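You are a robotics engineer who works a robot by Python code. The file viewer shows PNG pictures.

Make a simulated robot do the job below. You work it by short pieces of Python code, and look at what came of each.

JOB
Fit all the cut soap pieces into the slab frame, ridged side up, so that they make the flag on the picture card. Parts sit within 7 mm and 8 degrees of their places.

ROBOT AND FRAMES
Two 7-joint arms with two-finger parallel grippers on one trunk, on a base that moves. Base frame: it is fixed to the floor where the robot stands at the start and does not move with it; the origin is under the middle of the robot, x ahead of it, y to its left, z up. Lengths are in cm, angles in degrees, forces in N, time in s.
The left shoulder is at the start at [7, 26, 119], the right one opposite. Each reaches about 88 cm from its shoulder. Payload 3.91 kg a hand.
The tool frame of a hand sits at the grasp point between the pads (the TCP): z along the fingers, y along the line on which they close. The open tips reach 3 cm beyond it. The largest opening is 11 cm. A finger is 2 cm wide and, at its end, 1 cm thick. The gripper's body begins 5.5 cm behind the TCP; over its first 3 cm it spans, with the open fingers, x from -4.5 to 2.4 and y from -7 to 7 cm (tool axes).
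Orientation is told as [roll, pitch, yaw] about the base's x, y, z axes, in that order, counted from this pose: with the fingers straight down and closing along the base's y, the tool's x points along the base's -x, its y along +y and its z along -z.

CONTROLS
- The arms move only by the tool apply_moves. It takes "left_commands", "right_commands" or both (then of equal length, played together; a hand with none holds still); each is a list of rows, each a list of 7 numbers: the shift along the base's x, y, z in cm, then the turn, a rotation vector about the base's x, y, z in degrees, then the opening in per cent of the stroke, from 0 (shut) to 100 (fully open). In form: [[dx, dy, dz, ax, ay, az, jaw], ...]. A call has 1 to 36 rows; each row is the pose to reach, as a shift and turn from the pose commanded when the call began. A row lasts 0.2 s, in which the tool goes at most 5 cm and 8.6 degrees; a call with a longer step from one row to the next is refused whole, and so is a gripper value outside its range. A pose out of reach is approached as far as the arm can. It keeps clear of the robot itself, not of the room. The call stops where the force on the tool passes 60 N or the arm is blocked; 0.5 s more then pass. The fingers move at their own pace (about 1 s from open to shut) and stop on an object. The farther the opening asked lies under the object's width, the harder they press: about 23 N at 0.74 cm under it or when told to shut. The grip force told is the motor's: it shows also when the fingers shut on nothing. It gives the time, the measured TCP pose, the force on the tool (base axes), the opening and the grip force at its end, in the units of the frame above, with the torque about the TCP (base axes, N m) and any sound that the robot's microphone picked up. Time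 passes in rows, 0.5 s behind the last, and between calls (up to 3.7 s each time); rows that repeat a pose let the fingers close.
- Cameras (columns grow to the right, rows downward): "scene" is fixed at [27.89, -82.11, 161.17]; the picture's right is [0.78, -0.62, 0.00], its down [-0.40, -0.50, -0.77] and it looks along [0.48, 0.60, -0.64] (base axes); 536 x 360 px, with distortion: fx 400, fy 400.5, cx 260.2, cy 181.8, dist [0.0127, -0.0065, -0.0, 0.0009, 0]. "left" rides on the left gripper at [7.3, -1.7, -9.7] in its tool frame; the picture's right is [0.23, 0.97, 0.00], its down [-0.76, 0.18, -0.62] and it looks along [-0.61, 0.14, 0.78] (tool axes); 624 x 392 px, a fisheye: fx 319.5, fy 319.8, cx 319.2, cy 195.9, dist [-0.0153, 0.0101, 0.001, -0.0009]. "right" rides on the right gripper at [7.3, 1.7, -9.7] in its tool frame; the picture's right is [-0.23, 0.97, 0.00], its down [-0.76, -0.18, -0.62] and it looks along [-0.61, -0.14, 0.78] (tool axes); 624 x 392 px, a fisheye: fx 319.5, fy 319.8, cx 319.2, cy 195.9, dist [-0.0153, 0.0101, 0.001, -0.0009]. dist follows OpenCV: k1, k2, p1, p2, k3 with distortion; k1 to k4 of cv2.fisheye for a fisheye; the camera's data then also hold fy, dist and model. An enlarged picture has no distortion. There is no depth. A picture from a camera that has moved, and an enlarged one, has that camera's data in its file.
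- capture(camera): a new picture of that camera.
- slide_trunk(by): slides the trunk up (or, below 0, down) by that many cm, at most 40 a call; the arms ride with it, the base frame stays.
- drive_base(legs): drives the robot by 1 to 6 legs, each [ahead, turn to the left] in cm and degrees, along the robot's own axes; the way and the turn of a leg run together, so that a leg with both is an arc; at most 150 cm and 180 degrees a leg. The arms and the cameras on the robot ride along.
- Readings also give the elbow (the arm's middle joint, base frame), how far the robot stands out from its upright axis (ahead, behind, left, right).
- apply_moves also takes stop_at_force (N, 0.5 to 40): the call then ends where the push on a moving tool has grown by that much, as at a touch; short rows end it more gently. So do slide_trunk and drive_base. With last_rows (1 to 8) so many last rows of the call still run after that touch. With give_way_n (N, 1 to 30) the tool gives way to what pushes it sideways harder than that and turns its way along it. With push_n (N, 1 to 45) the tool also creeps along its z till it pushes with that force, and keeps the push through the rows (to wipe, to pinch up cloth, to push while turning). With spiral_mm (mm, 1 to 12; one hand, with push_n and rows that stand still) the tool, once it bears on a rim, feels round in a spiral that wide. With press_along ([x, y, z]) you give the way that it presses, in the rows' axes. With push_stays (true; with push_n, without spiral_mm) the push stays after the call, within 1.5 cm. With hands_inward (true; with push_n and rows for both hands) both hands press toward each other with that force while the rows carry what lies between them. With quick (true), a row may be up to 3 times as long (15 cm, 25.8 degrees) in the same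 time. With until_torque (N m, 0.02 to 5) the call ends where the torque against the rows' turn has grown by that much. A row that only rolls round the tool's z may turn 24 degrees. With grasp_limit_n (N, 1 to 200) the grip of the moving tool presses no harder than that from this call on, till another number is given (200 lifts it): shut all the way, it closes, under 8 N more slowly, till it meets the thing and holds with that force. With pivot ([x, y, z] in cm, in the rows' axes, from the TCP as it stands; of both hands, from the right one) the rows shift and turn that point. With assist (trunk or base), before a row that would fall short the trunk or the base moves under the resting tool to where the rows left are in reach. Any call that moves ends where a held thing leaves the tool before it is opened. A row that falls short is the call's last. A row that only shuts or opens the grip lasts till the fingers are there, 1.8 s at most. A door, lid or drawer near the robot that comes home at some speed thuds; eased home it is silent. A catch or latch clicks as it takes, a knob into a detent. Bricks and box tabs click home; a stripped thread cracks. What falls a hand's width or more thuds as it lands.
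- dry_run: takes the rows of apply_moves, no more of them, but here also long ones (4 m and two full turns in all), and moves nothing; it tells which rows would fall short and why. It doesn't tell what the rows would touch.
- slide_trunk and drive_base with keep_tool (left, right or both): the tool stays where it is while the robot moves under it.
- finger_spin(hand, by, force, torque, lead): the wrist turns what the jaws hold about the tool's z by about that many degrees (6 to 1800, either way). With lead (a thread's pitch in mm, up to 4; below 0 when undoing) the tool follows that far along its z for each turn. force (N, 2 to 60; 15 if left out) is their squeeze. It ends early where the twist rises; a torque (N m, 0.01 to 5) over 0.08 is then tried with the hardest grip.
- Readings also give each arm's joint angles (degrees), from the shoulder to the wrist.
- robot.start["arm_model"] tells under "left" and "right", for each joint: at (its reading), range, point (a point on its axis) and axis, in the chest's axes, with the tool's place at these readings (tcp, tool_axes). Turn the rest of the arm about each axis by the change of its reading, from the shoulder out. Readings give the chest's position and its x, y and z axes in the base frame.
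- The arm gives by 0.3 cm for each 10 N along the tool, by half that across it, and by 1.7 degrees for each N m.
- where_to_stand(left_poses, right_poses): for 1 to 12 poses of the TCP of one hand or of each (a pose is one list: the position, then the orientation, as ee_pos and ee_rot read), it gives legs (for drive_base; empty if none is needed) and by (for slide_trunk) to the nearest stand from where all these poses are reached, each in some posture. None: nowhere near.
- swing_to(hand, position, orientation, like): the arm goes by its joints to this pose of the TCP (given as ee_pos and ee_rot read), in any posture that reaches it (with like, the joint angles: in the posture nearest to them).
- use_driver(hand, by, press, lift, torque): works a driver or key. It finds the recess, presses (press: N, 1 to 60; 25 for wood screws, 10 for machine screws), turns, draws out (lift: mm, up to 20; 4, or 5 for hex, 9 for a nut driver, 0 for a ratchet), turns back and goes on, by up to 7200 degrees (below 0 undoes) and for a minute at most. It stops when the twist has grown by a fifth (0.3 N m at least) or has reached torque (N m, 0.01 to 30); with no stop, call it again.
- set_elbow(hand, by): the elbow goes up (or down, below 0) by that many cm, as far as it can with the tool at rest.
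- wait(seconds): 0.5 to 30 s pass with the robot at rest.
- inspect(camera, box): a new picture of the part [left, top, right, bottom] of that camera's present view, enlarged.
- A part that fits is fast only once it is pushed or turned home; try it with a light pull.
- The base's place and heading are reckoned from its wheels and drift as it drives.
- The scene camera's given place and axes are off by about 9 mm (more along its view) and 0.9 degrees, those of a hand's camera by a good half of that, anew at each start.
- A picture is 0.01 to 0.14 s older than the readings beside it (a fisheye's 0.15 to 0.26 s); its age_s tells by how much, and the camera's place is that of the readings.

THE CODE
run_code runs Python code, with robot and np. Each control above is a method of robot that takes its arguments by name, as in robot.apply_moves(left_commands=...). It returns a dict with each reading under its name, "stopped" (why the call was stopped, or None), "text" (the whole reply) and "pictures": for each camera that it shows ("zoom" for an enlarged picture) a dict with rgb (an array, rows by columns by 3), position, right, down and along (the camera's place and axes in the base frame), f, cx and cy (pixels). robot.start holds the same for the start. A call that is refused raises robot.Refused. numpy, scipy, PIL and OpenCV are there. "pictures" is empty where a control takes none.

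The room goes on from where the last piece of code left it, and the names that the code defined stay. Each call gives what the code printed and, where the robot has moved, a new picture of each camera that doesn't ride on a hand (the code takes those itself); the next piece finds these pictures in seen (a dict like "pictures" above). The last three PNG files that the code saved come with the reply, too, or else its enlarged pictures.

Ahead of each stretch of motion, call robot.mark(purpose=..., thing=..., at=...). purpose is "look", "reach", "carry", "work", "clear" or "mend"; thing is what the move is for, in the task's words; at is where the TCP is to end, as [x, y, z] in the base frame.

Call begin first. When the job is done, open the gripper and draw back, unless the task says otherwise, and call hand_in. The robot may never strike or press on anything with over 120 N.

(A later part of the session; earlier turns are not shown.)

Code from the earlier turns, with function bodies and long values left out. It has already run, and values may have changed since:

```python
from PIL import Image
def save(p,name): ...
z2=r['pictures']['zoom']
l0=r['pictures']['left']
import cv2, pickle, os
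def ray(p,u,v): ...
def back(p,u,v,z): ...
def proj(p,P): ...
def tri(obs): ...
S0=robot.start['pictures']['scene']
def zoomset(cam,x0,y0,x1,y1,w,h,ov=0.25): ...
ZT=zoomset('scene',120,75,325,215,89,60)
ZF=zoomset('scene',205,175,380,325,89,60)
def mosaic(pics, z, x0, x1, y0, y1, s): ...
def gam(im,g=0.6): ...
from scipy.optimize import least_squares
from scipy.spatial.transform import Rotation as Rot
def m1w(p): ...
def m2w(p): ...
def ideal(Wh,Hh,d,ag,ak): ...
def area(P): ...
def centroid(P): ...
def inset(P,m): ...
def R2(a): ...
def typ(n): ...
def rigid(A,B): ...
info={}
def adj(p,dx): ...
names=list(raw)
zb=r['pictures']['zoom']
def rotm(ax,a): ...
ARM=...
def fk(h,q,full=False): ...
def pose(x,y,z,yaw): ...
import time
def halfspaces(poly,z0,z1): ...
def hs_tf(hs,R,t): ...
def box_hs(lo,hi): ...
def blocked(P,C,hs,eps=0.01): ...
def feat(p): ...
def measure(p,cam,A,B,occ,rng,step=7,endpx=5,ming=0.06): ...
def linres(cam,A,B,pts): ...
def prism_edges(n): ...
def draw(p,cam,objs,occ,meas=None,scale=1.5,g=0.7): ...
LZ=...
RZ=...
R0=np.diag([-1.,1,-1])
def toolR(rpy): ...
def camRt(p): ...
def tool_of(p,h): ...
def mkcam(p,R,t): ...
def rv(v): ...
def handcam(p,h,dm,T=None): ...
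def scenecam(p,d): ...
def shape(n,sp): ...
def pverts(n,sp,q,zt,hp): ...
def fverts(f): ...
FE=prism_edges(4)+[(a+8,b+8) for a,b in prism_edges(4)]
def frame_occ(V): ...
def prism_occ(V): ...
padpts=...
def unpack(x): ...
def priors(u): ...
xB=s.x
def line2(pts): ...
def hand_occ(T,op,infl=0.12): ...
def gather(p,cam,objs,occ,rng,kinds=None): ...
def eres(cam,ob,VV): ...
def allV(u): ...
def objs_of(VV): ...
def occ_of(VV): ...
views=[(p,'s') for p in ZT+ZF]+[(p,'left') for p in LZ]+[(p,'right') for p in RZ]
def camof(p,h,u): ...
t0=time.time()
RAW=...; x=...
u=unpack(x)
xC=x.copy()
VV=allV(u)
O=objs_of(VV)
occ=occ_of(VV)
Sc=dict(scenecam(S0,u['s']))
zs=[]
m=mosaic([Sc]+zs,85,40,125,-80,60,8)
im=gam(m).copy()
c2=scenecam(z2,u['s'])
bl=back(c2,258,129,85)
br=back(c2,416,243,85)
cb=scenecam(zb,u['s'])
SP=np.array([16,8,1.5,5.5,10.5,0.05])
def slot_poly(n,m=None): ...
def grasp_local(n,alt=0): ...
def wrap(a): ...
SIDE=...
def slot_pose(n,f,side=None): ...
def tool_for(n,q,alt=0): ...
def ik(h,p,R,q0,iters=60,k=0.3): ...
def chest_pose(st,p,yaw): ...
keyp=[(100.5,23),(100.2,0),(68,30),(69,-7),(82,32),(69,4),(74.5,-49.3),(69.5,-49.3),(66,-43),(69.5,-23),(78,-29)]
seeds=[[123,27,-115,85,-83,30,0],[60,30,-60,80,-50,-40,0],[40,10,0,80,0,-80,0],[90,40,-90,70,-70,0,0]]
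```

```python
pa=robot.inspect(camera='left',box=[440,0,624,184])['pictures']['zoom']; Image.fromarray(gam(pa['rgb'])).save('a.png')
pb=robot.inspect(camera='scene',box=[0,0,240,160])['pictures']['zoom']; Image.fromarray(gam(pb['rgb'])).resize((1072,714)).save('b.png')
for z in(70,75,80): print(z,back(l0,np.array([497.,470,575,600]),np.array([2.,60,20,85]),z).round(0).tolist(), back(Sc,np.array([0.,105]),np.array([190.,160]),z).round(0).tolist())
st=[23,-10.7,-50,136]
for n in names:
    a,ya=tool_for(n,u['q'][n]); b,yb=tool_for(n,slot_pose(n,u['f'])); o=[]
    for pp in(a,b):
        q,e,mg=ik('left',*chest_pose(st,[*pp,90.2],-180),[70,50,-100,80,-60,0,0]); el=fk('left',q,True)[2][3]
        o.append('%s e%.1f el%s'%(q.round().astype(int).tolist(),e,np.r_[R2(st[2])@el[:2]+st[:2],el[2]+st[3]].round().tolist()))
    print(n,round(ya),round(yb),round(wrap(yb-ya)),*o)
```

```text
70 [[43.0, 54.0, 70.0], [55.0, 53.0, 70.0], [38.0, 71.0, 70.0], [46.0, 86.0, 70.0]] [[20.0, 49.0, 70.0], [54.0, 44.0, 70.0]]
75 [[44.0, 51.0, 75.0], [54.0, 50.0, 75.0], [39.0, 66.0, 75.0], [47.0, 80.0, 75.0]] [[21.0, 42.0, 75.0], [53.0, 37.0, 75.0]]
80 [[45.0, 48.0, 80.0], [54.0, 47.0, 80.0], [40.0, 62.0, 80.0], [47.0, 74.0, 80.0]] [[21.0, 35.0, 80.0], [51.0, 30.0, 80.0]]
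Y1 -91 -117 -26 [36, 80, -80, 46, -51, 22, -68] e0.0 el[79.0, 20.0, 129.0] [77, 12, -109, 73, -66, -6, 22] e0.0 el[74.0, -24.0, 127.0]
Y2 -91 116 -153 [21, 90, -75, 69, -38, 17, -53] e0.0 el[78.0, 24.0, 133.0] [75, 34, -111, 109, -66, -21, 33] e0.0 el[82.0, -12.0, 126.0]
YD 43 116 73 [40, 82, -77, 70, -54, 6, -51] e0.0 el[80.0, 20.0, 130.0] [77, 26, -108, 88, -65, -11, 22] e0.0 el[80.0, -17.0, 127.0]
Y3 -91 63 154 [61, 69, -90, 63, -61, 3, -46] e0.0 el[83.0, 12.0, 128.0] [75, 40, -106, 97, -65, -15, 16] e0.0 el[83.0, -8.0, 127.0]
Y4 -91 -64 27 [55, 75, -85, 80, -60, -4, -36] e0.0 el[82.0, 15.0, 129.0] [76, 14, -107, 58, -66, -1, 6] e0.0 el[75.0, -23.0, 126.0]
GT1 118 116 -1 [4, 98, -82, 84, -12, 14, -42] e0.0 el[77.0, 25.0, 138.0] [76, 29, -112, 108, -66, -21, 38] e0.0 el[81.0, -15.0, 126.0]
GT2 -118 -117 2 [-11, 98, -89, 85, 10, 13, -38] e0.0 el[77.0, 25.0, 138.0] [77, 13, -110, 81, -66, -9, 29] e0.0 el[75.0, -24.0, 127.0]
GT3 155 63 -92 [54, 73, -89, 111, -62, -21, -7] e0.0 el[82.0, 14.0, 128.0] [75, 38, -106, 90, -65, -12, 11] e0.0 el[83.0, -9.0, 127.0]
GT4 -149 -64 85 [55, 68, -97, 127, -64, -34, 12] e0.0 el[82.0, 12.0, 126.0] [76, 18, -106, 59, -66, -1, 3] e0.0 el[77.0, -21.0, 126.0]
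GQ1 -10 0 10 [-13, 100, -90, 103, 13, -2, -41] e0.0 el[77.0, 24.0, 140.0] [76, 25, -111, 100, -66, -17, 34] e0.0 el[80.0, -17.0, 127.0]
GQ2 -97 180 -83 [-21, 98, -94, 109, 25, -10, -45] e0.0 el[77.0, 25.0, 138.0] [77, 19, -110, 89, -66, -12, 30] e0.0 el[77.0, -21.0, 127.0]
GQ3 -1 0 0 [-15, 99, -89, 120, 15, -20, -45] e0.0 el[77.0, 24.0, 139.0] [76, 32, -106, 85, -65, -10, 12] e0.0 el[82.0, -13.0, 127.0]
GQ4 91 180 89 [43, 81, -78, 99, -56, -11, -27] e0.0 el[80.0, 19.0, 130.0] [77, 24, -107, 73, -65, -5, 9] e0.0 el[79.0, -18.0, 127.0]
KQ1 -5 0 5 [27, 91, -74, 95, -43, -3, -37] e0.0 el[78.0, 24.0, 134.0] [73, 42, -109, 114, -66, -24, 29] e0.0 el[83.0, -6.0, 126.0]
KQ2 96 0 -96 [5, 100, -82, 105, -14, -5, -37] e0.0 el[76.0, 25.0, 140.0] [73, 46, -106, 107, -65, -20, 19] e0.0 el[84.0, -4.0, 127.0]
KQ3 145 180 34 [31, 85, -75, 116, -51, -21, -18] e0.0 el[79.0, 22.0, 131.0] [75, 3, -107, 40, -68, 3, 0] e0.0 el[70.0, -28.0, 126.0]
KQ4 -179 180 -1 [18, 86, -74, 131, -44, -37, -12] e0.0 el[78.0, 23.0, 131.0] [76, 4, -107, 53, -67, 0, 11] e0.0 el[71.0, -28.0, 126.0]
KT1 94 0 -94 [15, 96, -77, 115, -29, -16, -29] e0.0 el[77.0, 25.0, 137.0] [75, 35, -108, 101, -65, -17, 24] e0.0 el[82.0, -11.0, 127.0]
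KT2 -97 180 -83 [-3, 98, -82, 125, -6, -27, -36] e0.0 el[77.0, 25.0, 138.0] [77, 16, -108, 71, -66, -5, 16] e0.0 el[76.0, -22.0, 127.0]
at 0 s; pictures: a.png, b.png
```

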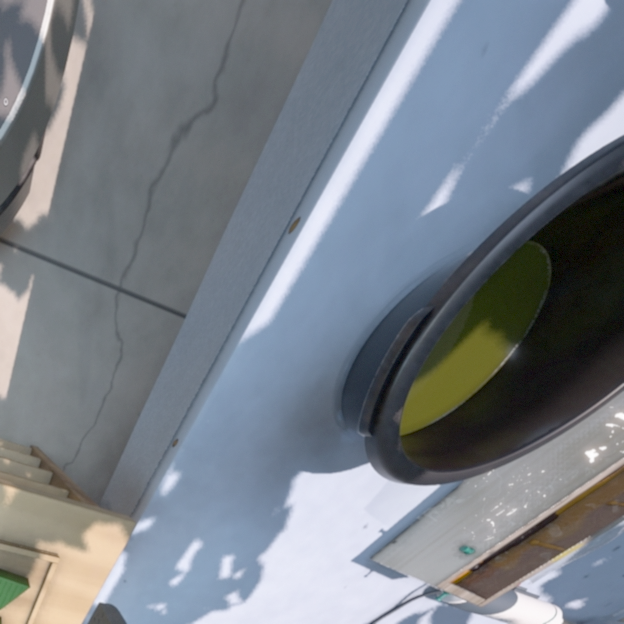

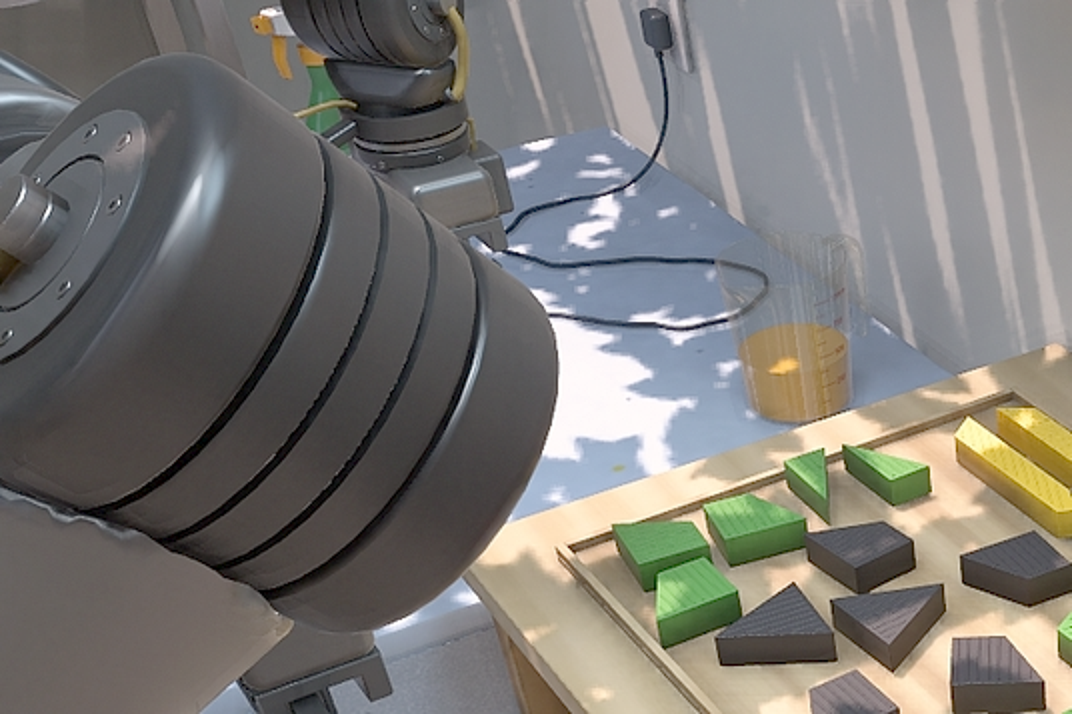

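```python
robot.mark(purpose='reach',thing='soap pieces in the tray',at=[80.5,-37,110.5])
r=robot.drive_base(legs=[[26.2,-50]]); print(r['text']); LAST=r
pl=robot.capture(camera='left')['pictures']['left']; save(pl,'a.png'); print(tool_of(pl,'left'))
```

```text
time: 3.1
left_ee_pos: [81.61, -35.66, 110.27]
left_ee_rot: [-0.1, 0.0, -48.9]
left_ft_force: [-0.2, -0.3, 0.5]
left_torque: [-0.02, -0.03, -0.03]
left_opening: 10.98
left_finger_force: 0.1
left_joint angles: [123.0, 27.2, -115.6, 85.0, -83.7, 29.7, 142.8]
left_elbow: [78.89, -11.69, 136.61]
right_ee_pos: [35.52, -47.27, 113.01]
right_ee_rot: [0.1, 0.0, -49.0]
right_ft_force: [1.0, -1.0, -0.5]
right_torque: [0.02, 0.02, 0.01]
right_opening: 11.0
right_finger_force: 0.1
right_joint angles: [129.8, 26.1, -91.9, 134.1, -74.4, 36.1, -157.4]
right_elbow: [15.96, -62.51, 141.62]
trunk travel left (down, up): [-70.0, 24.0]
robot x, y, heading: [23.79, -10.63, -48.8]
stands out: [62.6, 28.4, 48.9, 46.3]
chest position: [23.4, -10.52, 118.93]
chest axes: [[0.6576, -0.7534, -0.0007], [0.7534, 0.6576, 0.0004], [0.0001, -0.0008, 1.0]]
(array([[-6.56275737e-01,  7.54520929e-01, -5.70235440e-04],
       [ 7.54521134e-01,  6.56275666e-01, -3.29814925e-04],
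       [ 1.25379380e-04, -6.46704224e-04, -9.99999783e-01]]), array([ 81.52515339, -35.73780879, 110.50799371]))
at 3 s; pictures: scene, a.png
```

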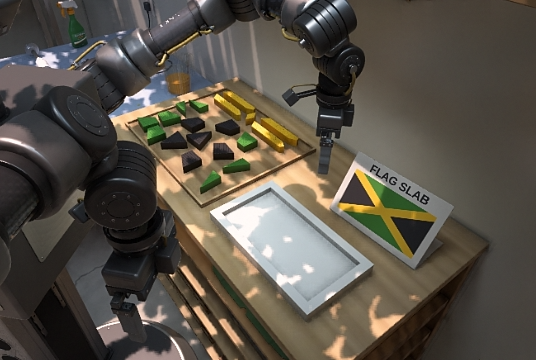

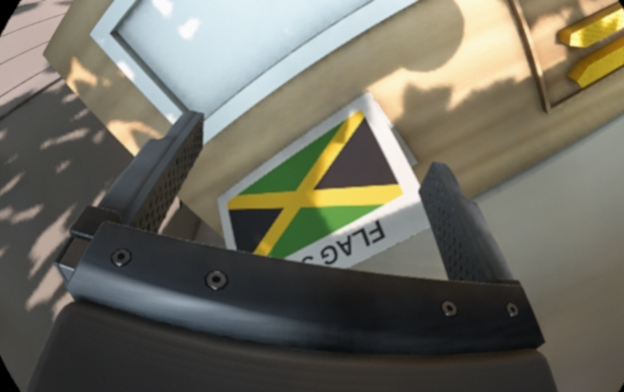

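```python
def tiles(boxes,h='left'):
    out=[]
    for b in boxes:
        p=robot.inspect(camera=h,box=[int(v) for v in b])['pictures']['zoom']; p['T']=tool_of(p,h); out.append(p)
    return out
GRID=[[x,y,x+165,y+165] for y in(0,125) for x in(40,170,300,430)]
STN=[]  # stations: dict(pics,T,op)
def station(boxes=GRID,r=None):
    ps=tiles(boxes); s=dict(pics=ps,T=ps[0]['T'],op=(r or LAST)['left_opening']); return s
s1=station([[70,0,230,160],[200,0,360,140],[330,0,490,140],[490,0,624,134]]); STN.append(s1)
robot.mark(purpose='reach',thing='soap pieces in the tray',at=[81.5,-35.7,127.5])
r=robot.slide_trunk(by=17); print(r['text']); LAST=r
s2=station([[120,0,260,140],[230,0,370,140],[340,0,480,140],[450,0,600,150]]); STN.append(s2)
print(s2['T'])
pl=robot.capture(camera='left')['pictures']['left']; save(pl,'a.png')
```

```text
time: 5.8
left_ee_pos: [81.49, -35.63, 127.51]
left_ee_rot: [-0.1, 0.0, -48.9]
left_ft_force: [-0.3, 0.3, 0.1]
left_torque: [0.0, -0.02, 0.01]
left_opening: 10.98
left_finger_force: 0.0
left_joint angles: [123.0, 27.3, -115.3, 85.0, -84.0, 29.6, 142.7]
left_elbow: [78.43, -11.66, 153.88]
right_ee_pos: [35.74, -47.24, 130.02]
right_ee_rot: [0.0, 0.0, -49.0]
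right_ft_force: [-0.2, -0.5, -0.1]
right_torque: [0.01, -0.01, -0.01]
right_opening: 11.0
right_finger_force: 0.1
right_joint angles: [130.0, 26.1, -92.2, 134.0, -74.2, 36.1, -157.5]
right_elbow: [16.2, -62.44, 158.57]
trunk travel left (down, up): [-87.0, 7.0]
robot x, y, heading: [23.78, -10.63, -48.8]
stands out: [62.6, 28.4, 49.0, 46.2]
chest position: [23.45, -10.42, 135.89]
chest axes: [[0.6574, -0.7535, -0.0006], [0.7535, 0.6574, -0.0001], [0.0005, -0.0003, 1.0]]
(array([[-6.55663622e-01,  7.55051969e-01, -1.31858556e-03],
       [ 7.55052725e-01,  6.55664066e-01, -1.21646719e-04],
       [ 7.72699574e-04, -1.07536095e-03, -9.99999123e-01]]), array([ 81.30435933, -35.67068331, 127.49257832]))
at 6 s; pictures: scene, a.png
```

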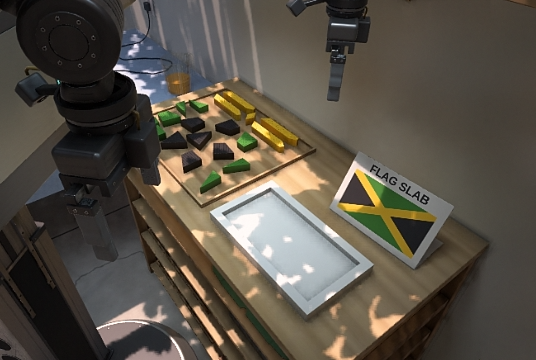

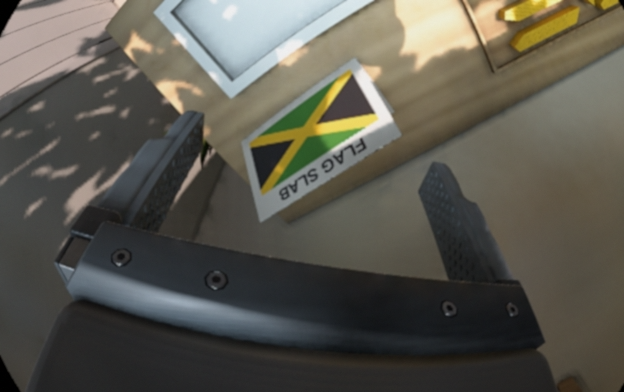

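```python
def show(st,VV,dm,name,idx=None,T=None,scale=1,raws=None,cols=2,extra=[]):
    T=T or st.get('Tf') or st['T']; O=objs_of(VV); occ=occ_of(VV)+hand_occ(T,st['op']); ims=[]
    for i in (idx if idx is not None else range(len(st['pics']))):
        p=st['pics'][i]; ims.append(draw(p,handcam(p,'left',dm,T),O.values(),occ,raws[i] if raws else None,scale))
    while len(ims)%cols: ims.append(ims[0]*0)
    Image.fromarray(np.vstack([np.hstack(ims[i:i+cols]) for i in range(0,len(ims),cols)])).save(name)
show(s1,allV(u),u['left'],'a.png'); show(s2,allV(u),u['left'],'b.png')
```

```text
at 6 s; pictures: a.png, b.png
```

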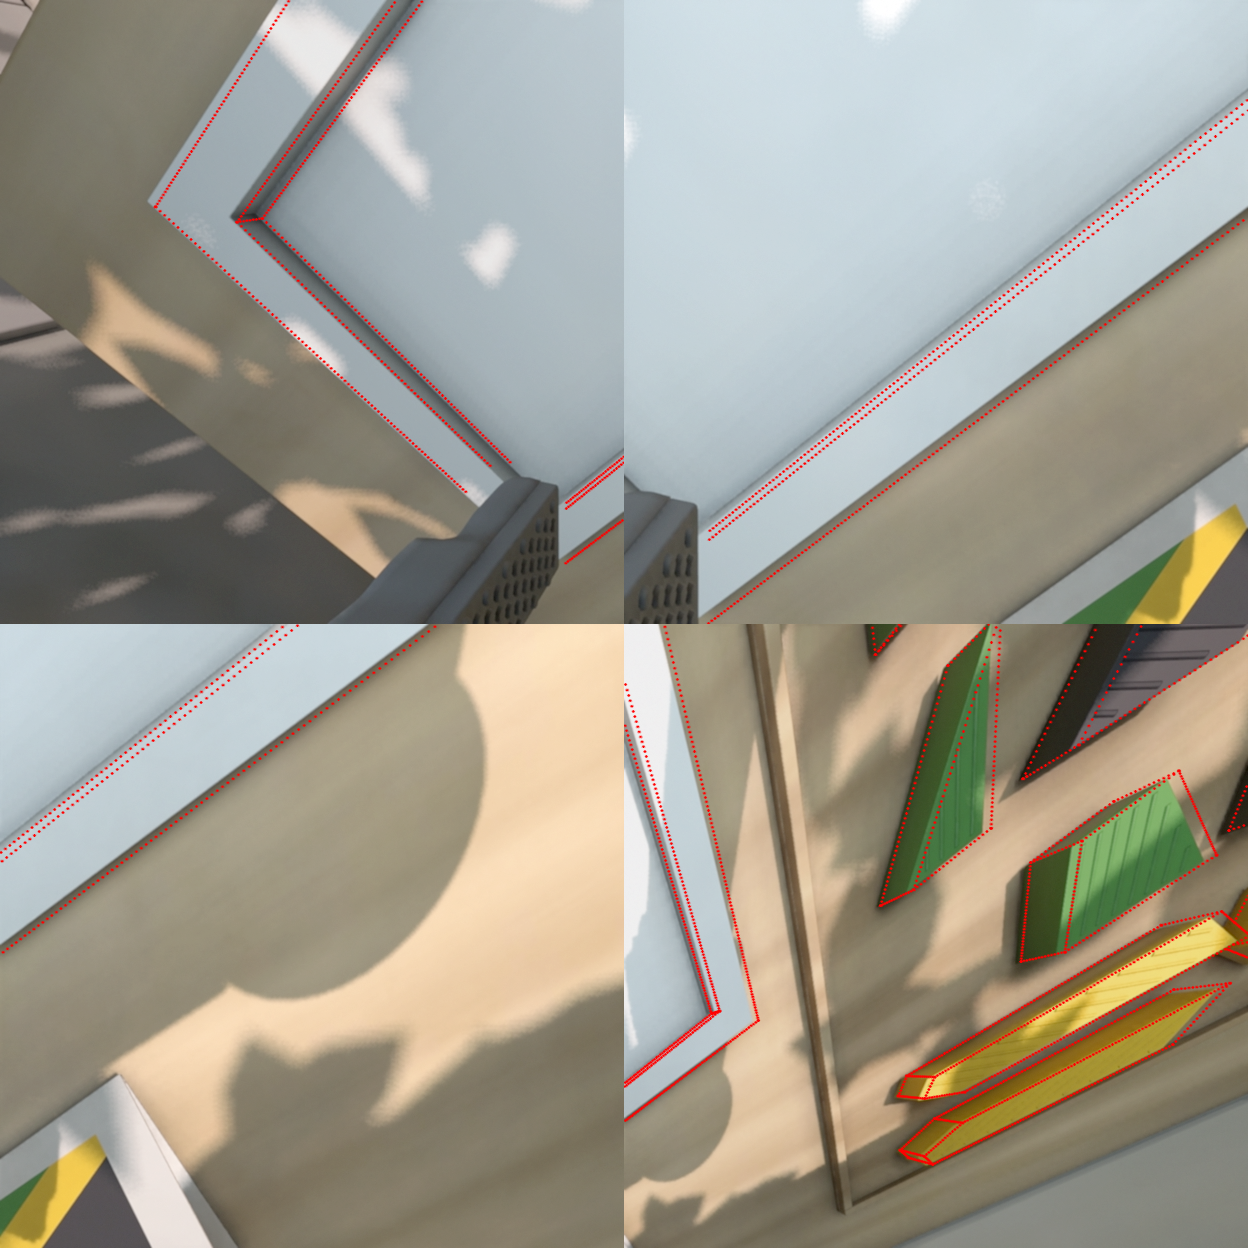

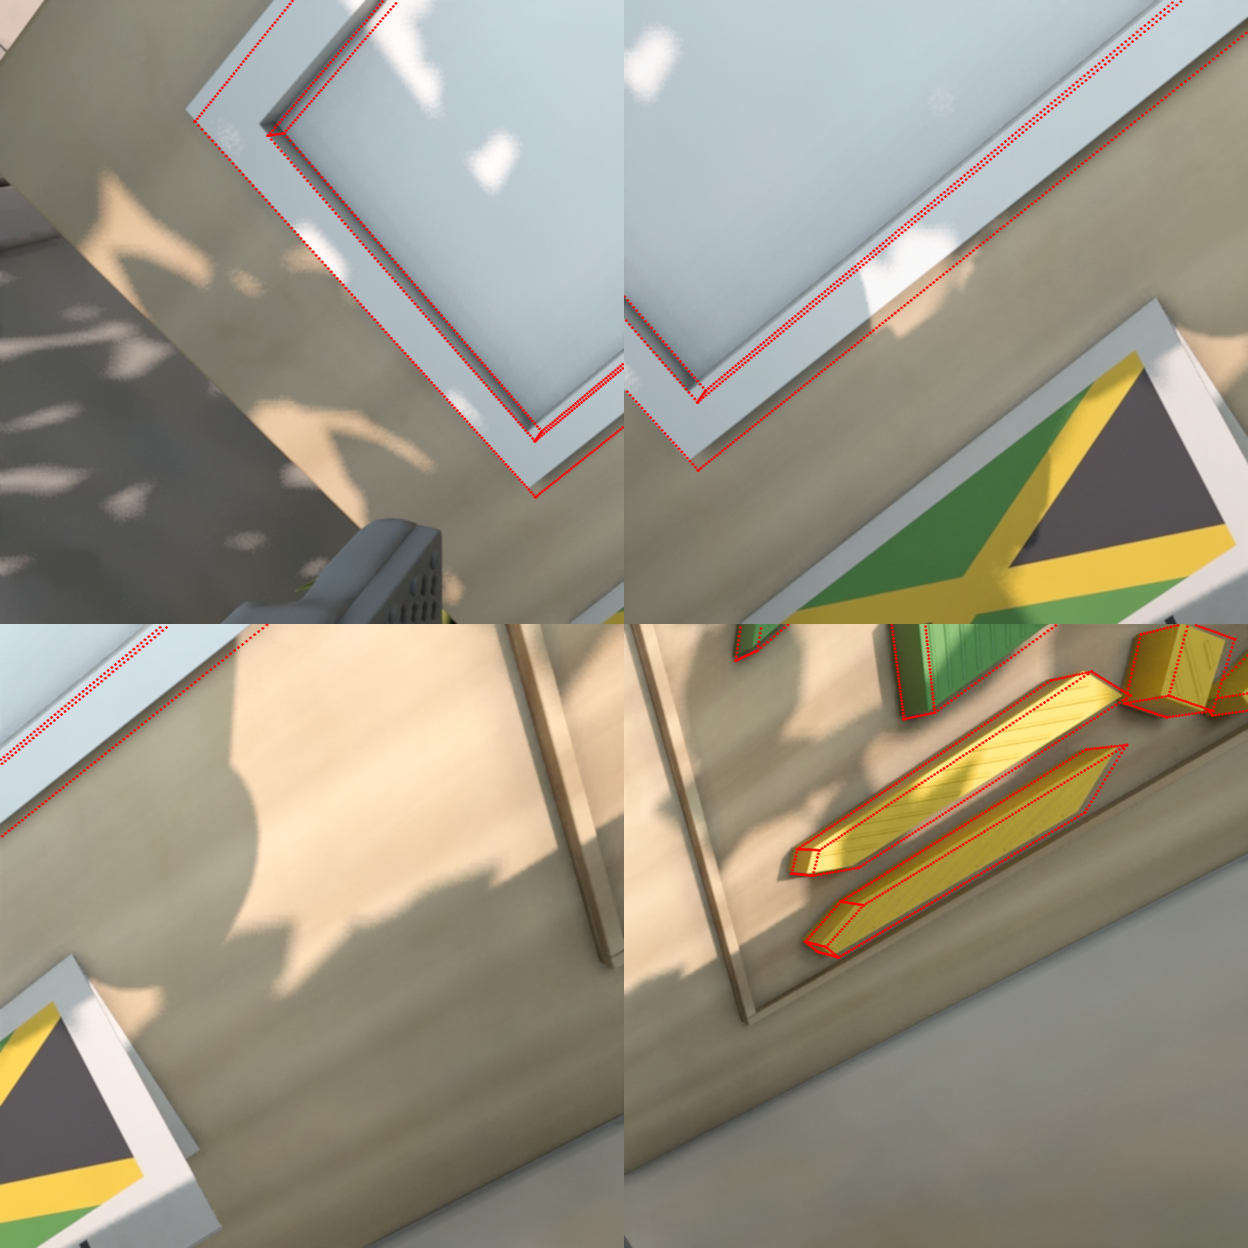

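```python
CMD=dict(p=np.array([81.45,-35.65,127.5]),yaw=-48.97,jaw=100.,tilt=np.zeros(2))
def sstep(t): t=np.clip(t,0,1); return t*t*(3-2*t)
def trap(n,ramp):
    t=np.arange(n)+.5; v=np.minimum(1,np.minimum(t,n-t)/ramp); v=np.sin(v*np.pi/2)**2; return np.cumsum(v)/v.sum()
def nrows(d,a,vmax=4.5,wmax=8.3,ramp=3):
    n=3
    while True:
        m=np.diff(np.r_[0,trap(n,min(ramp,n/2))]).max()
        if m*d<=vmax and m*abs(a)<=wmax: return n
        n+=1
def rows_of(path,tilt=None):
    """path: absolute (x,y,z,yaw,jaw) in command coordinates"""
    out=[]
    for i,(x,y,z,yaw,jaw) in enumerate(path):
        Rm=Rot.from_rotvec([0,0,np.radians(yaw-CMD['yaw'])])
        if tilt is not None: Rm=Rot.from_rotvec(np.radians(np.r_[tilt,0])*min(1,(i+1)/2))*Rm
        out.append([float(v) for v in np.r_[np.array([x,y,z])-CMD['p'],Rm.as_rotvec(degrees=True),np.clip(jaw,0,100)]])
    return out
LOG=[]
def go(path,tilt=None,check=True,**kw):
    global LAST
    rows=rows_of(path,tilt)
    if check:
        d=robot.dry_run(left_commands=rows)
        if 'short' in d['text'] and 'none' not in d['text'].lower() and 'no row' not in d['text'].lower():
            print('DRY',d['text']); raise RuntimeError('dry run')
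    r=robot.apply_moves(left_commands=rows,**kw); LAST=r
    e=path[-1]; CMD.update(p=np.array(e[:3],float),yaw=float(e[3]),jaw=float(e[4]))
    LOG.append((dict(CMD),{k:v for k,v in r.items() if k!='pictures'}))
    dp=np.array(r['left_ee_pos'])-CMD['p']
    print('t',r['time'],'stopped',r['stopped'],'pos',r['left_ee_pos'],'rot',r['left_ee_rot'],'read-cmd',dp.round(2),round(wrap(r['left_ee_rot'][2]-CMD['yaw']),2),'F',r['left_ft_force'],'open',r['left_opening'],'grip',r['left_finger_force'],'q',r['left_joint angles'],'chest z',r['chest position'][2])
    known=('time','left_','right_','trunk travel','robot x','stands out','chest')
    for l in r['text'].split('\n'):
        if not l.startswith(known): print('   >>',l)
    return r
a,ya=tool_for('GT4',u['q']['GT4']); tgt=np.r_[a-[0.3,0],97.0]
n=nrows(np.linalg.norm(tgt-CMD['p']),ya-CMD['yaw']); s_=trap(n,3)
path=[np.r_[CMD['p']+(tgt-CMD['p'])*s,CMD['yaw']+(ya-CMD['yaw'])*s,100+(46-100)*s] for s in s_]
print(n,ya); d=robot.dry_run(left_commands=rows_of(path)); print(d)
```

```text
16 -149.05365497994927
{'stopped': None, 'text': 'every row is in reach', 'every row is in reach': '', 'pictures': {}}
at 6 s; pictures: scene
```

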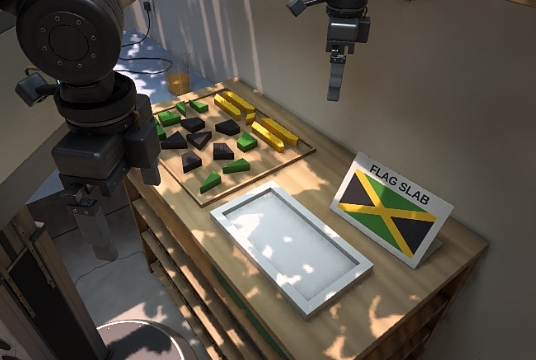

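```python
def go(path,tilt=None,check=True,**kw):
    global LAST
    rows=rows_of(path,tilt)
    if check:
        d=robot.dry_run(left_commands=rows)
        if 'every row is in reach' not in d['text']:
            print('DRY',d['text']); raise RuntimeError('dry run')
    r=robot.apply_moves(left_commands=rows,**kw); LAST=r
    e=path[-1]; CMD.update(p=np.array(e[:3],float),yaw=float(e[3]),jaw=float(e[4]))
    LOG.append((dict(CMD),{k:v for k,v in r.items() if k!='pictures'}))
    dp=np.array(r['left_ee_pos'])-CMD['p']
    print('t',r['time'],'stopped',r['stopped'],'pos',r['left_ee_pos'],'rot',r['left_ee_rot'],'read-cmd',dp.round(2),round(wrap(r['left_ee_rot'][2]-CMD['yaw']),2),'F',r['left_ft_force'],'open',r['left_opening'],'grip',r['left_finger_force'],'q',r['left_joint angles'],'chest z',r['chest position'][2])
    known=('time','left_','right_','trunk travel','robot x','stands out','chest')
    for l in r['text'].split('\n'):
        if not l.startswith(known): print('   >>',l)
    return r
robot.mark(purpose='reach',thing='green triangle soap piece',at=[float(v) for v in tgt])
r=go(path); print(r['left_elbow'], list(r['pictures']))
s3=station(); STN.append(s3); print(s3['T'][1],Rot.from_matrix(s3['T'][0]@R0).as_euler('xyz',degrees=True))
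show(s3,allV(u),u['left'],'a.png',cols=4,scale=.6)
save(robot.capture(camera='left')['pictures']['left'],'b.png')
```

```text
t 9.6 stopped None pos [70.34, -6.88, 96.96] rot [0.0, -0.1, -149.1] read-cmd [ 0.04  0.05 -0.04] -0.05 F [-0.1, 0.1, 0.4] open 5.13 grip 0.0 q [87.6, 64.8, -124.7, 138.8, -64.4, -27.6, 57.6] chest z 135.78
   >> left joints allow a turn about the tool's z of: [230.0, -110.0]
[84.36, 9.25, 133.1] []
[70.27587318 -6.88970053 97.1331196 ] [ 1.15768506e-01 -7.63122986e-02 -1.49267156e+02]
at 10 s; pictures: scene, a.png, b.png
```

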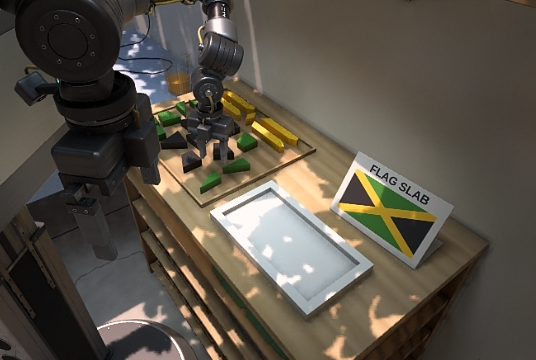

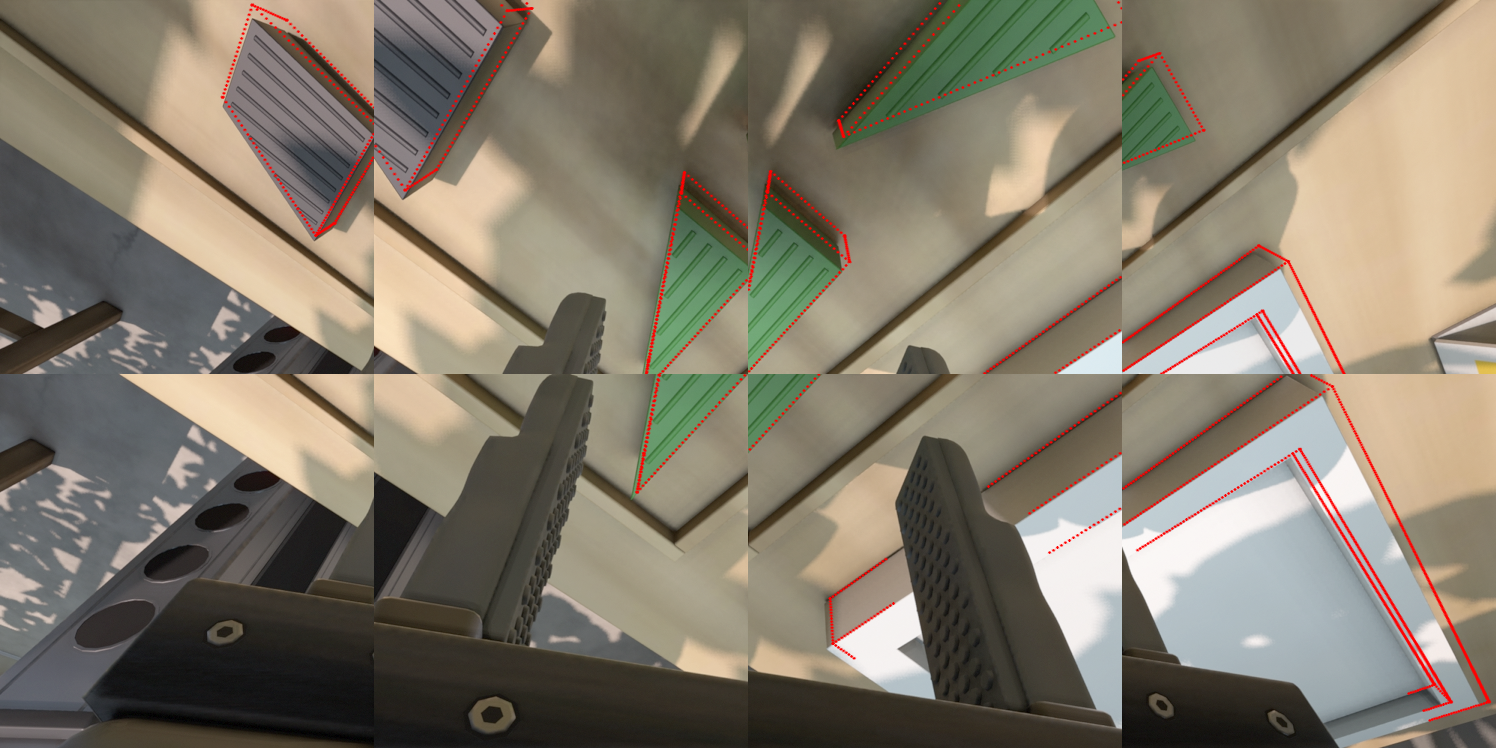

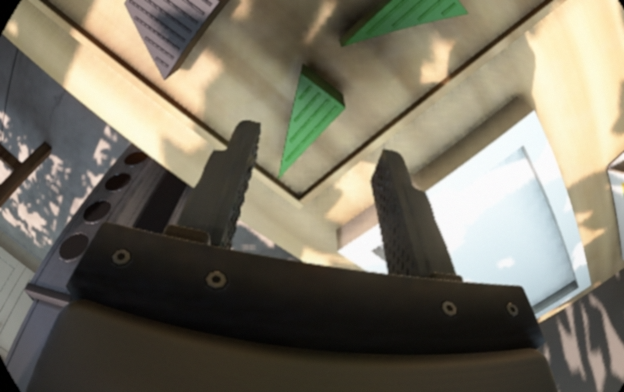

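```python
print([ (np.round(p['T'][1],2).tolist(),p['age_s']) for p in s3['pics']])
def gradimg(p,sig):
    k='g%g'%sig
    if k not in p:
        F=cv2.GaussianBlur(feat(p),(0,0),1.2); gx=cv2.Sobel(F,-1,1,0)/8; gy=cv2.Sobel(F,-1,0,1)/8
        # chroma weighs more than brightness
        def wc(g): m=g.mean(2,keepdims=True); return m*.6+(g-m)*2.2
        gx=wc(gx);gy=wc(gy)
        J=np.stack([(gx*gx).sum(2),(gx*gy).sum(2),(gy*gy).sum(2)],-1); mag=np.sqrt(J[...,0]+J[...,2])+1e-6
        J=J/(mag**2)[...,None]*(mag/(mag+.25))[...,None]
        p[k]=cv2.GaussianBlur(J.astype(np.float32),(0,0),sig)
    return p[k]
def samples(p,cam,objs,occ,per=3,kinds=('top','ver')):
    Ps=[];Ns=[]; h,w=p['rgb'].shape[:2]
    for n,(V,E) in objs.items():
        k=len(V)//2 if n!='F' else 4
        for i,j in E:
            kind='top' if (i//k)%2==0 and (j//k)%2==0 else 'bot' if (i//k)%2==1 and (j//k)%2==1 else 'ver'
            if kind not in kinds: continue
            L=np.linalg.norm(V[j]-V[i]); m=max(2,int(L*per)); P=V[i]+((np.arange(m)+.5)/m)[:,None]*(V[j]-V[i])
            P=P[((P-cam['position'])@cam['along'])>2]
            if not len(P): continue
            uv=proj(cam,P); ok=(uv[:,0]>5)&(uv[:,0]<w-5)&(uv[:,1]>5)&(uv[:,1]<h-5); P=P[ok]
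            for hs in occ:
                if not len(P): break
                P=P[~blocked(P,cam['position'],hs)]
            if not len(P): continue
            t=proj(cam,P+.01*(V[j]-V[i])/L)-proj(cam,P); t/=np.linalg.norm(t,axis=1)[:,None]
            Ps.append(P);Ns.append(np.stack([-t[:,1],t[:,0]],1))
    return (np.vstack(Ps),np.vstack(Ns)) if Ps else None
def score_shifts(views,objs,occ,D,sig,fn=None):
    """D: candidate world shifts of the objects (M,3) or fn(P)->(M,N,3)"""
    tot=0;cnt=0
    for p,cam in views:
        s=samples(p,cam,objs,occ)
        if s is None: continue
        P,N=s; Q=fn(P) if fn else P[None]+D[:,None,:]; uv=proj(cam,Q); J=gradimg(p,sig); h,w=J.shape[:2]
        iu=np.round(uv[...,0]).astype(int); iv=np.round(uv[...,1]).astype(int); ok=(iu>=0)&(iu<w)&(iv>=0)&(iv<h)
        g=J[iv.clip(0,h-1),iu.clip(0,w-1)]
        sc=g[...,0]*N[:,0]**2+2*g[...,1]*N[:,0]*N[:,1]+g[...,2]*N[:,1]**2; sc=2*sc-(g[...,0]+g[...,2])
        tot=tot+(sc*ok).sum(1);cnt+=len(P)
    return tot/max(cnt,1)
def grid3(a,b,c): return np.stack(np.meshgrid(a,b,c,indexing='ij'),-1).reshape(-1,3)
def coarse_station(st,VV,dm,rxy=.7,rz=.7,T=None):
    T=T or st['T']; O=objs_of(VV); occ=occ_of(VV)+hand_occ(T,st['op']); vs=[(p,handcam(p,'left',dm,T)) for p in st['pics']]
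    g=np.arange(-rxy,rxy+.01,.1); D=grid3(g,g,np.arange(-rz,rz+.01,.14)); sc=score_shifts(vs,O,occ,D,3); d=D[sc.argmax()]
    g=np.arange(-.1,.101,.033); D=d+grid3(g,g,g*1.5); sc=score_shifts(vs,O,occ,D,1.5); d=D[sc.argmax()]
    return (T[0],T[1]-d),d,sc.max()
VV=allV(u)
for st in STN:
    st['Tf'],d,sc=coarse_station(st,VV,u['left']); print(d.round(2),sc)
show(s3,VV,u['left'],'a.png',cols=4,scale=.6); show(s1,VV,u['left'],'b.png',cols=2,scale=1)
```

```text
[([70.28, -6.89, 97.13], 0.249), ([70.28, -6.89, 97.13], 0.249), ([70.28, -6.89, 97.13], 0.249), ([70.28, -6.89, 97.13], 0.249), ([70.28, -6.89, 97.13], 0.249), ([70.28, -6.89, 97.13], 0.249), ([70.28, -6.89, 97.13], 0.249), ([70.28, -6.89, 97.13], 0.249)]
[-0.23 -0.27 -0.09] 0.5615572332001294
[-0.4  -0.17 -0.23] 0.5465947268831748
[-0.47 -0.1  -0.05] 0.5707334239061994
at 10 s; pictures: a.png, b.png
```

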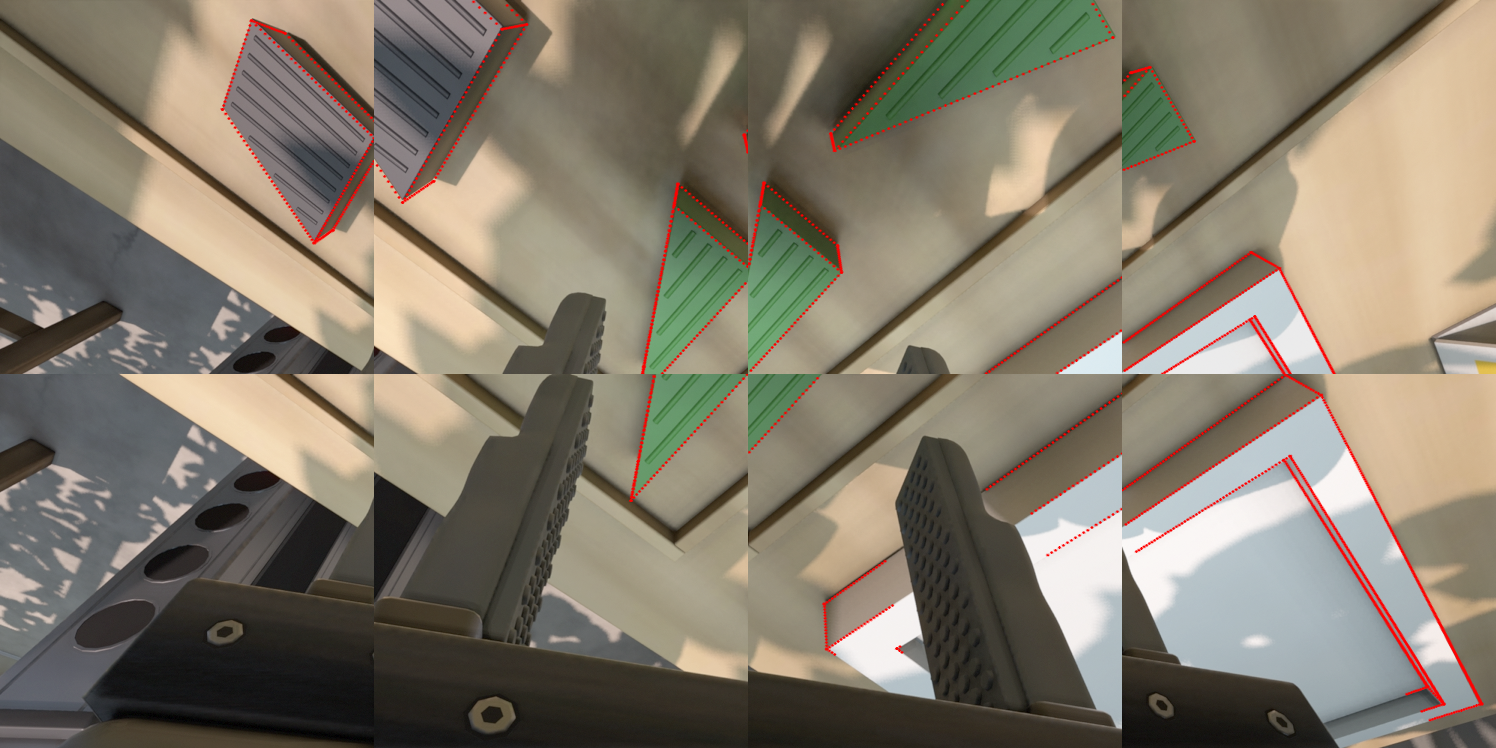

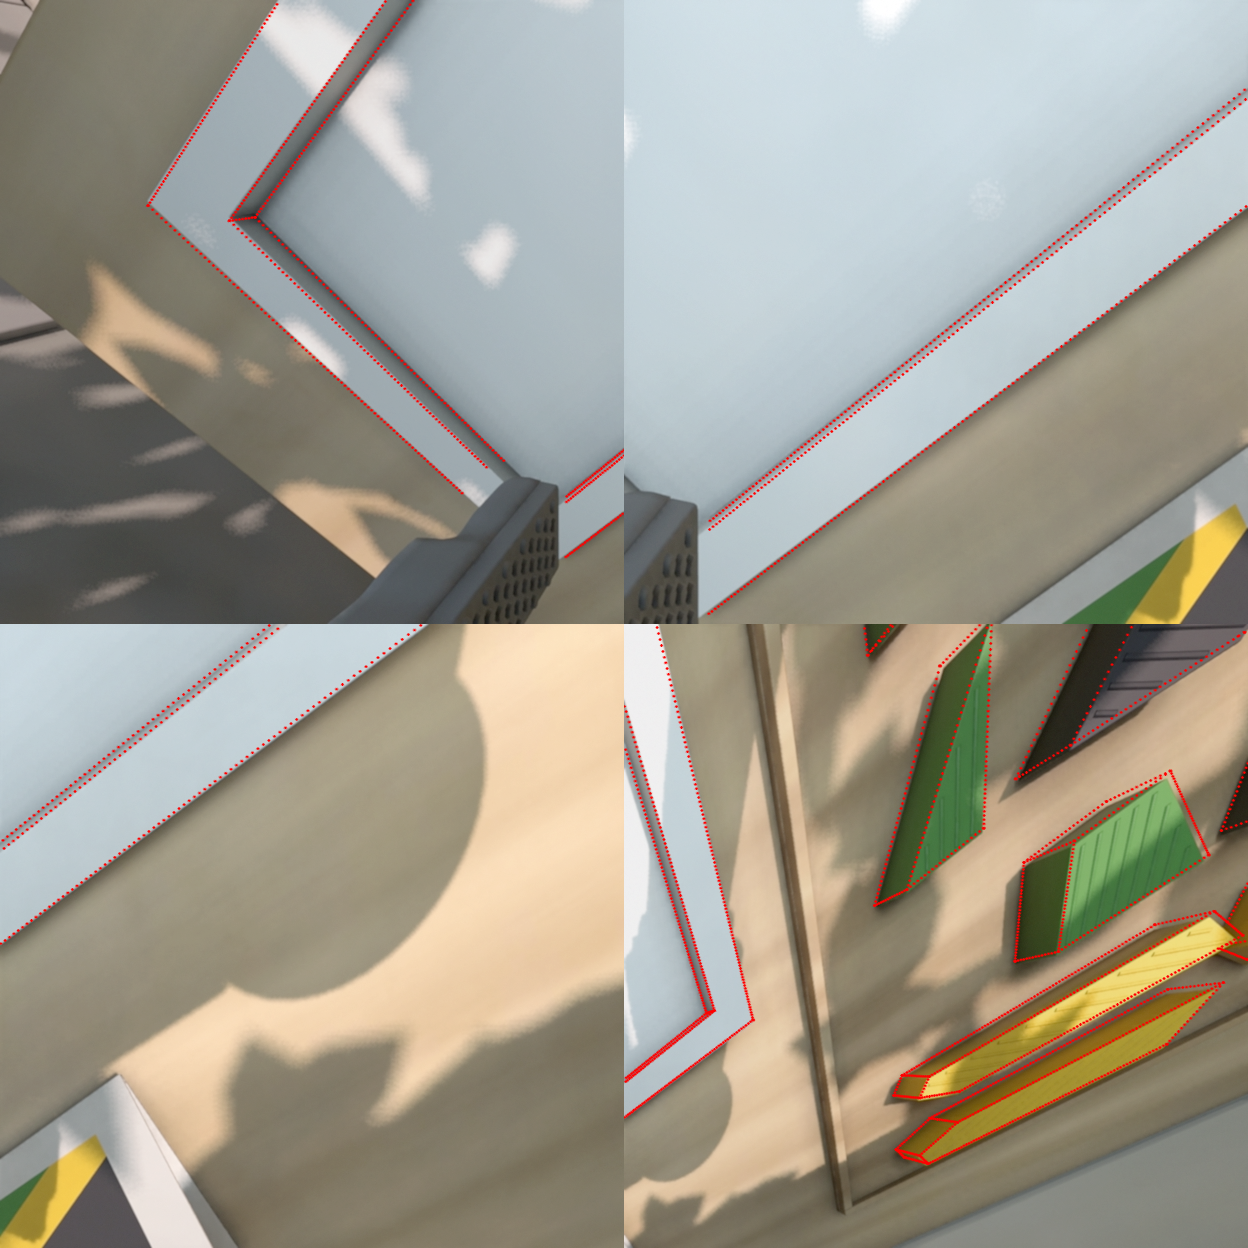

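```python
def Tadj(T,d): return rv(d[:3])@T[0],T[1]+d[3:6]
def Tdiff(T1,T0): return np.r_[Rot.from_matrix(T1[0]@T0[0].T).as_rotvec(degrees=True),T1[1]-T0[1]]
def Tmean(Ts):
    return Rot.from_matrix([T[0] for T in Ts]).mean().as_matrix(),np.mean([T[1] for T in Ts],0)
def Tread(r): return toolR(r['left_ee_rot']),np.array(r['left_ee_pos'])
s1['Tr']=Tmean([s1['T'],(toolR([-.1,0,-48.9]),np.array([81.61,-35.66,110.27]))])
s2['Tr']=Tmean([s2['T'],(toolR([-.1,0,-48.9]),np.array([81.49,-35.63,127.51]))])
s3['Tr']=Tmean([s3['T'],Tread(LAST)])
NG=len(xC); sviews=ZT+ZF
def fullBA(x,stns,rngs=(7,4),nfev=12):
    xs=np.r_[x,np.concatenate([Tdiff(s['Tf'],s['Tr']) for s in stns])]
    for rng in rngs:
        u=unpack(xs); VV=allV(u); O=objs_of(VV); occ=occ_of(VV)
        SO=[gather(p,scenecam(p,u['s']),O,occ,4)[0] for p in sviews]
        for k,s in enumerate(stns):
            T=Tadj(s['Tr'],xs[NG+6*k:NG+6*k+6]); Os={n:o for n,o in O.items() if n not in s.get('gone',[])}; oc=occ_of({n:VV[n] for n in Os})+hand_occ(T,s['op'])+s.get('xocc',lambda T:[])(T)
            g=[gather(p,handcam(p,'left',u['left'],T),Os,oc,rng) for p in s['pics']]; s['ob']=[a for a,b in g]; s['raw']=[b for a,b in g]
        def res(x):
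            u=unpack(x); VV=allV(u); out=[u['s'][:3]/3,u['s'][3:]/3,u['left'][:3]/.4,u['left'][3:]/.4,u['right'],(u['pad']-[1,0,3])/[.1,.05,.03],(u['sp'][:5]-SP[:5])/.01]
            for p,ob in zip(sviews,SO): out.append(eres(scenecam(p,u['s']),ob,VV)*.8)
            for k,s in enumerate(stns):
                d=x[NG+6*k:NG+6*k+6]; T=Tadj(s['Tr'],d); out.append(d/[.07,.07,.09,.08,.08,.08])
                for p,ob in zip(s['pics'],s['ob']): out.append(eres(handcam(p,'left',u['left'],T),ob,VV)*.5)
            for h,p,uv,(a,b) in padpts[:3]:
                out.append((proj(handcam(p,h,u[h],(np.eye(3),np.zeros(3))),np.array([a*u['pad'][0],b*(5.5+u['pad'][1]),u['pad'][2]]))-uv)/4)
            return np.concatenate(out)
        s_=least_squares(res,xs,loss='soft_l1',f_scale=1.0,max_nfev=nfev); xs=s_.x
        print(rng,[sum(map(len,s['ob'])) for s in stns],np.median(np.abs(s_.fun)))
    for k,s in enumerate(stns):
        d=xs[NG+6*k:NG+6*k+6]; s['Tf']=Tadj(s['Tr'],d); print('  st',k,d.round(3))
    u=unpack(xs)
    for k,v in u.items():
        if k not in('q','right'): print(k,np.round(v,3))
    return xs[:NG]
def shift_all(x,d):
    x=x.copy(); x[3:6]+=d; x[24]+=d[2]; x[26:28]+=d[:2]; x[32:35]+=d[2]
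    for i in range(len(names)): x[38+3*i:40+3*i]+=d[:2]
    return x
d=np.array([-.37,-.18,-.12]); x=shift_all(xC,d)
for s in STN: s['Tf']=(s['Tf'][0],s['Tf'][1]+d)
xD=fullBA(x,STN,(9,6,4)); u=unpack(xD); VV=allV(u)
show(s3,VV,u['left'],'a.png',idx=[1,2,6,7],cols=2,scale=1.2,raws=s3['raw'])
```

```text
9 [56, 47, 67] 0.25946069619174694
6 [59, 48, 66] 0.25742855125167574
4 [61, 52, 66] 0.24729440572098693
  st 0 [-0.001  0.013  0.043 -0.1    0.103  0.087]
  st 1 [ 0.009 -0.016  0.027  0.016 -0.029 -0.014]
  st 2 [ 0.014  0.008 -0.05   0.058 -0.04  -0.054]
s [-1.063  0.44   0.567 -0.859  0.142 -0.52 ]
left [ 0.306  0.027 -0.19   0.181  0.007 -0.084]
sp [15.997  8.     1.499  5.5   10.507  0.047]
zt 88.012
hp 2.584
f [ 71.561 -36.049  -0.366  16.072   8.057   2.154  87.71   86.141  84.802]
pad [0.971 0.041 3.   ]
at 10 s; pictures: a.png
```

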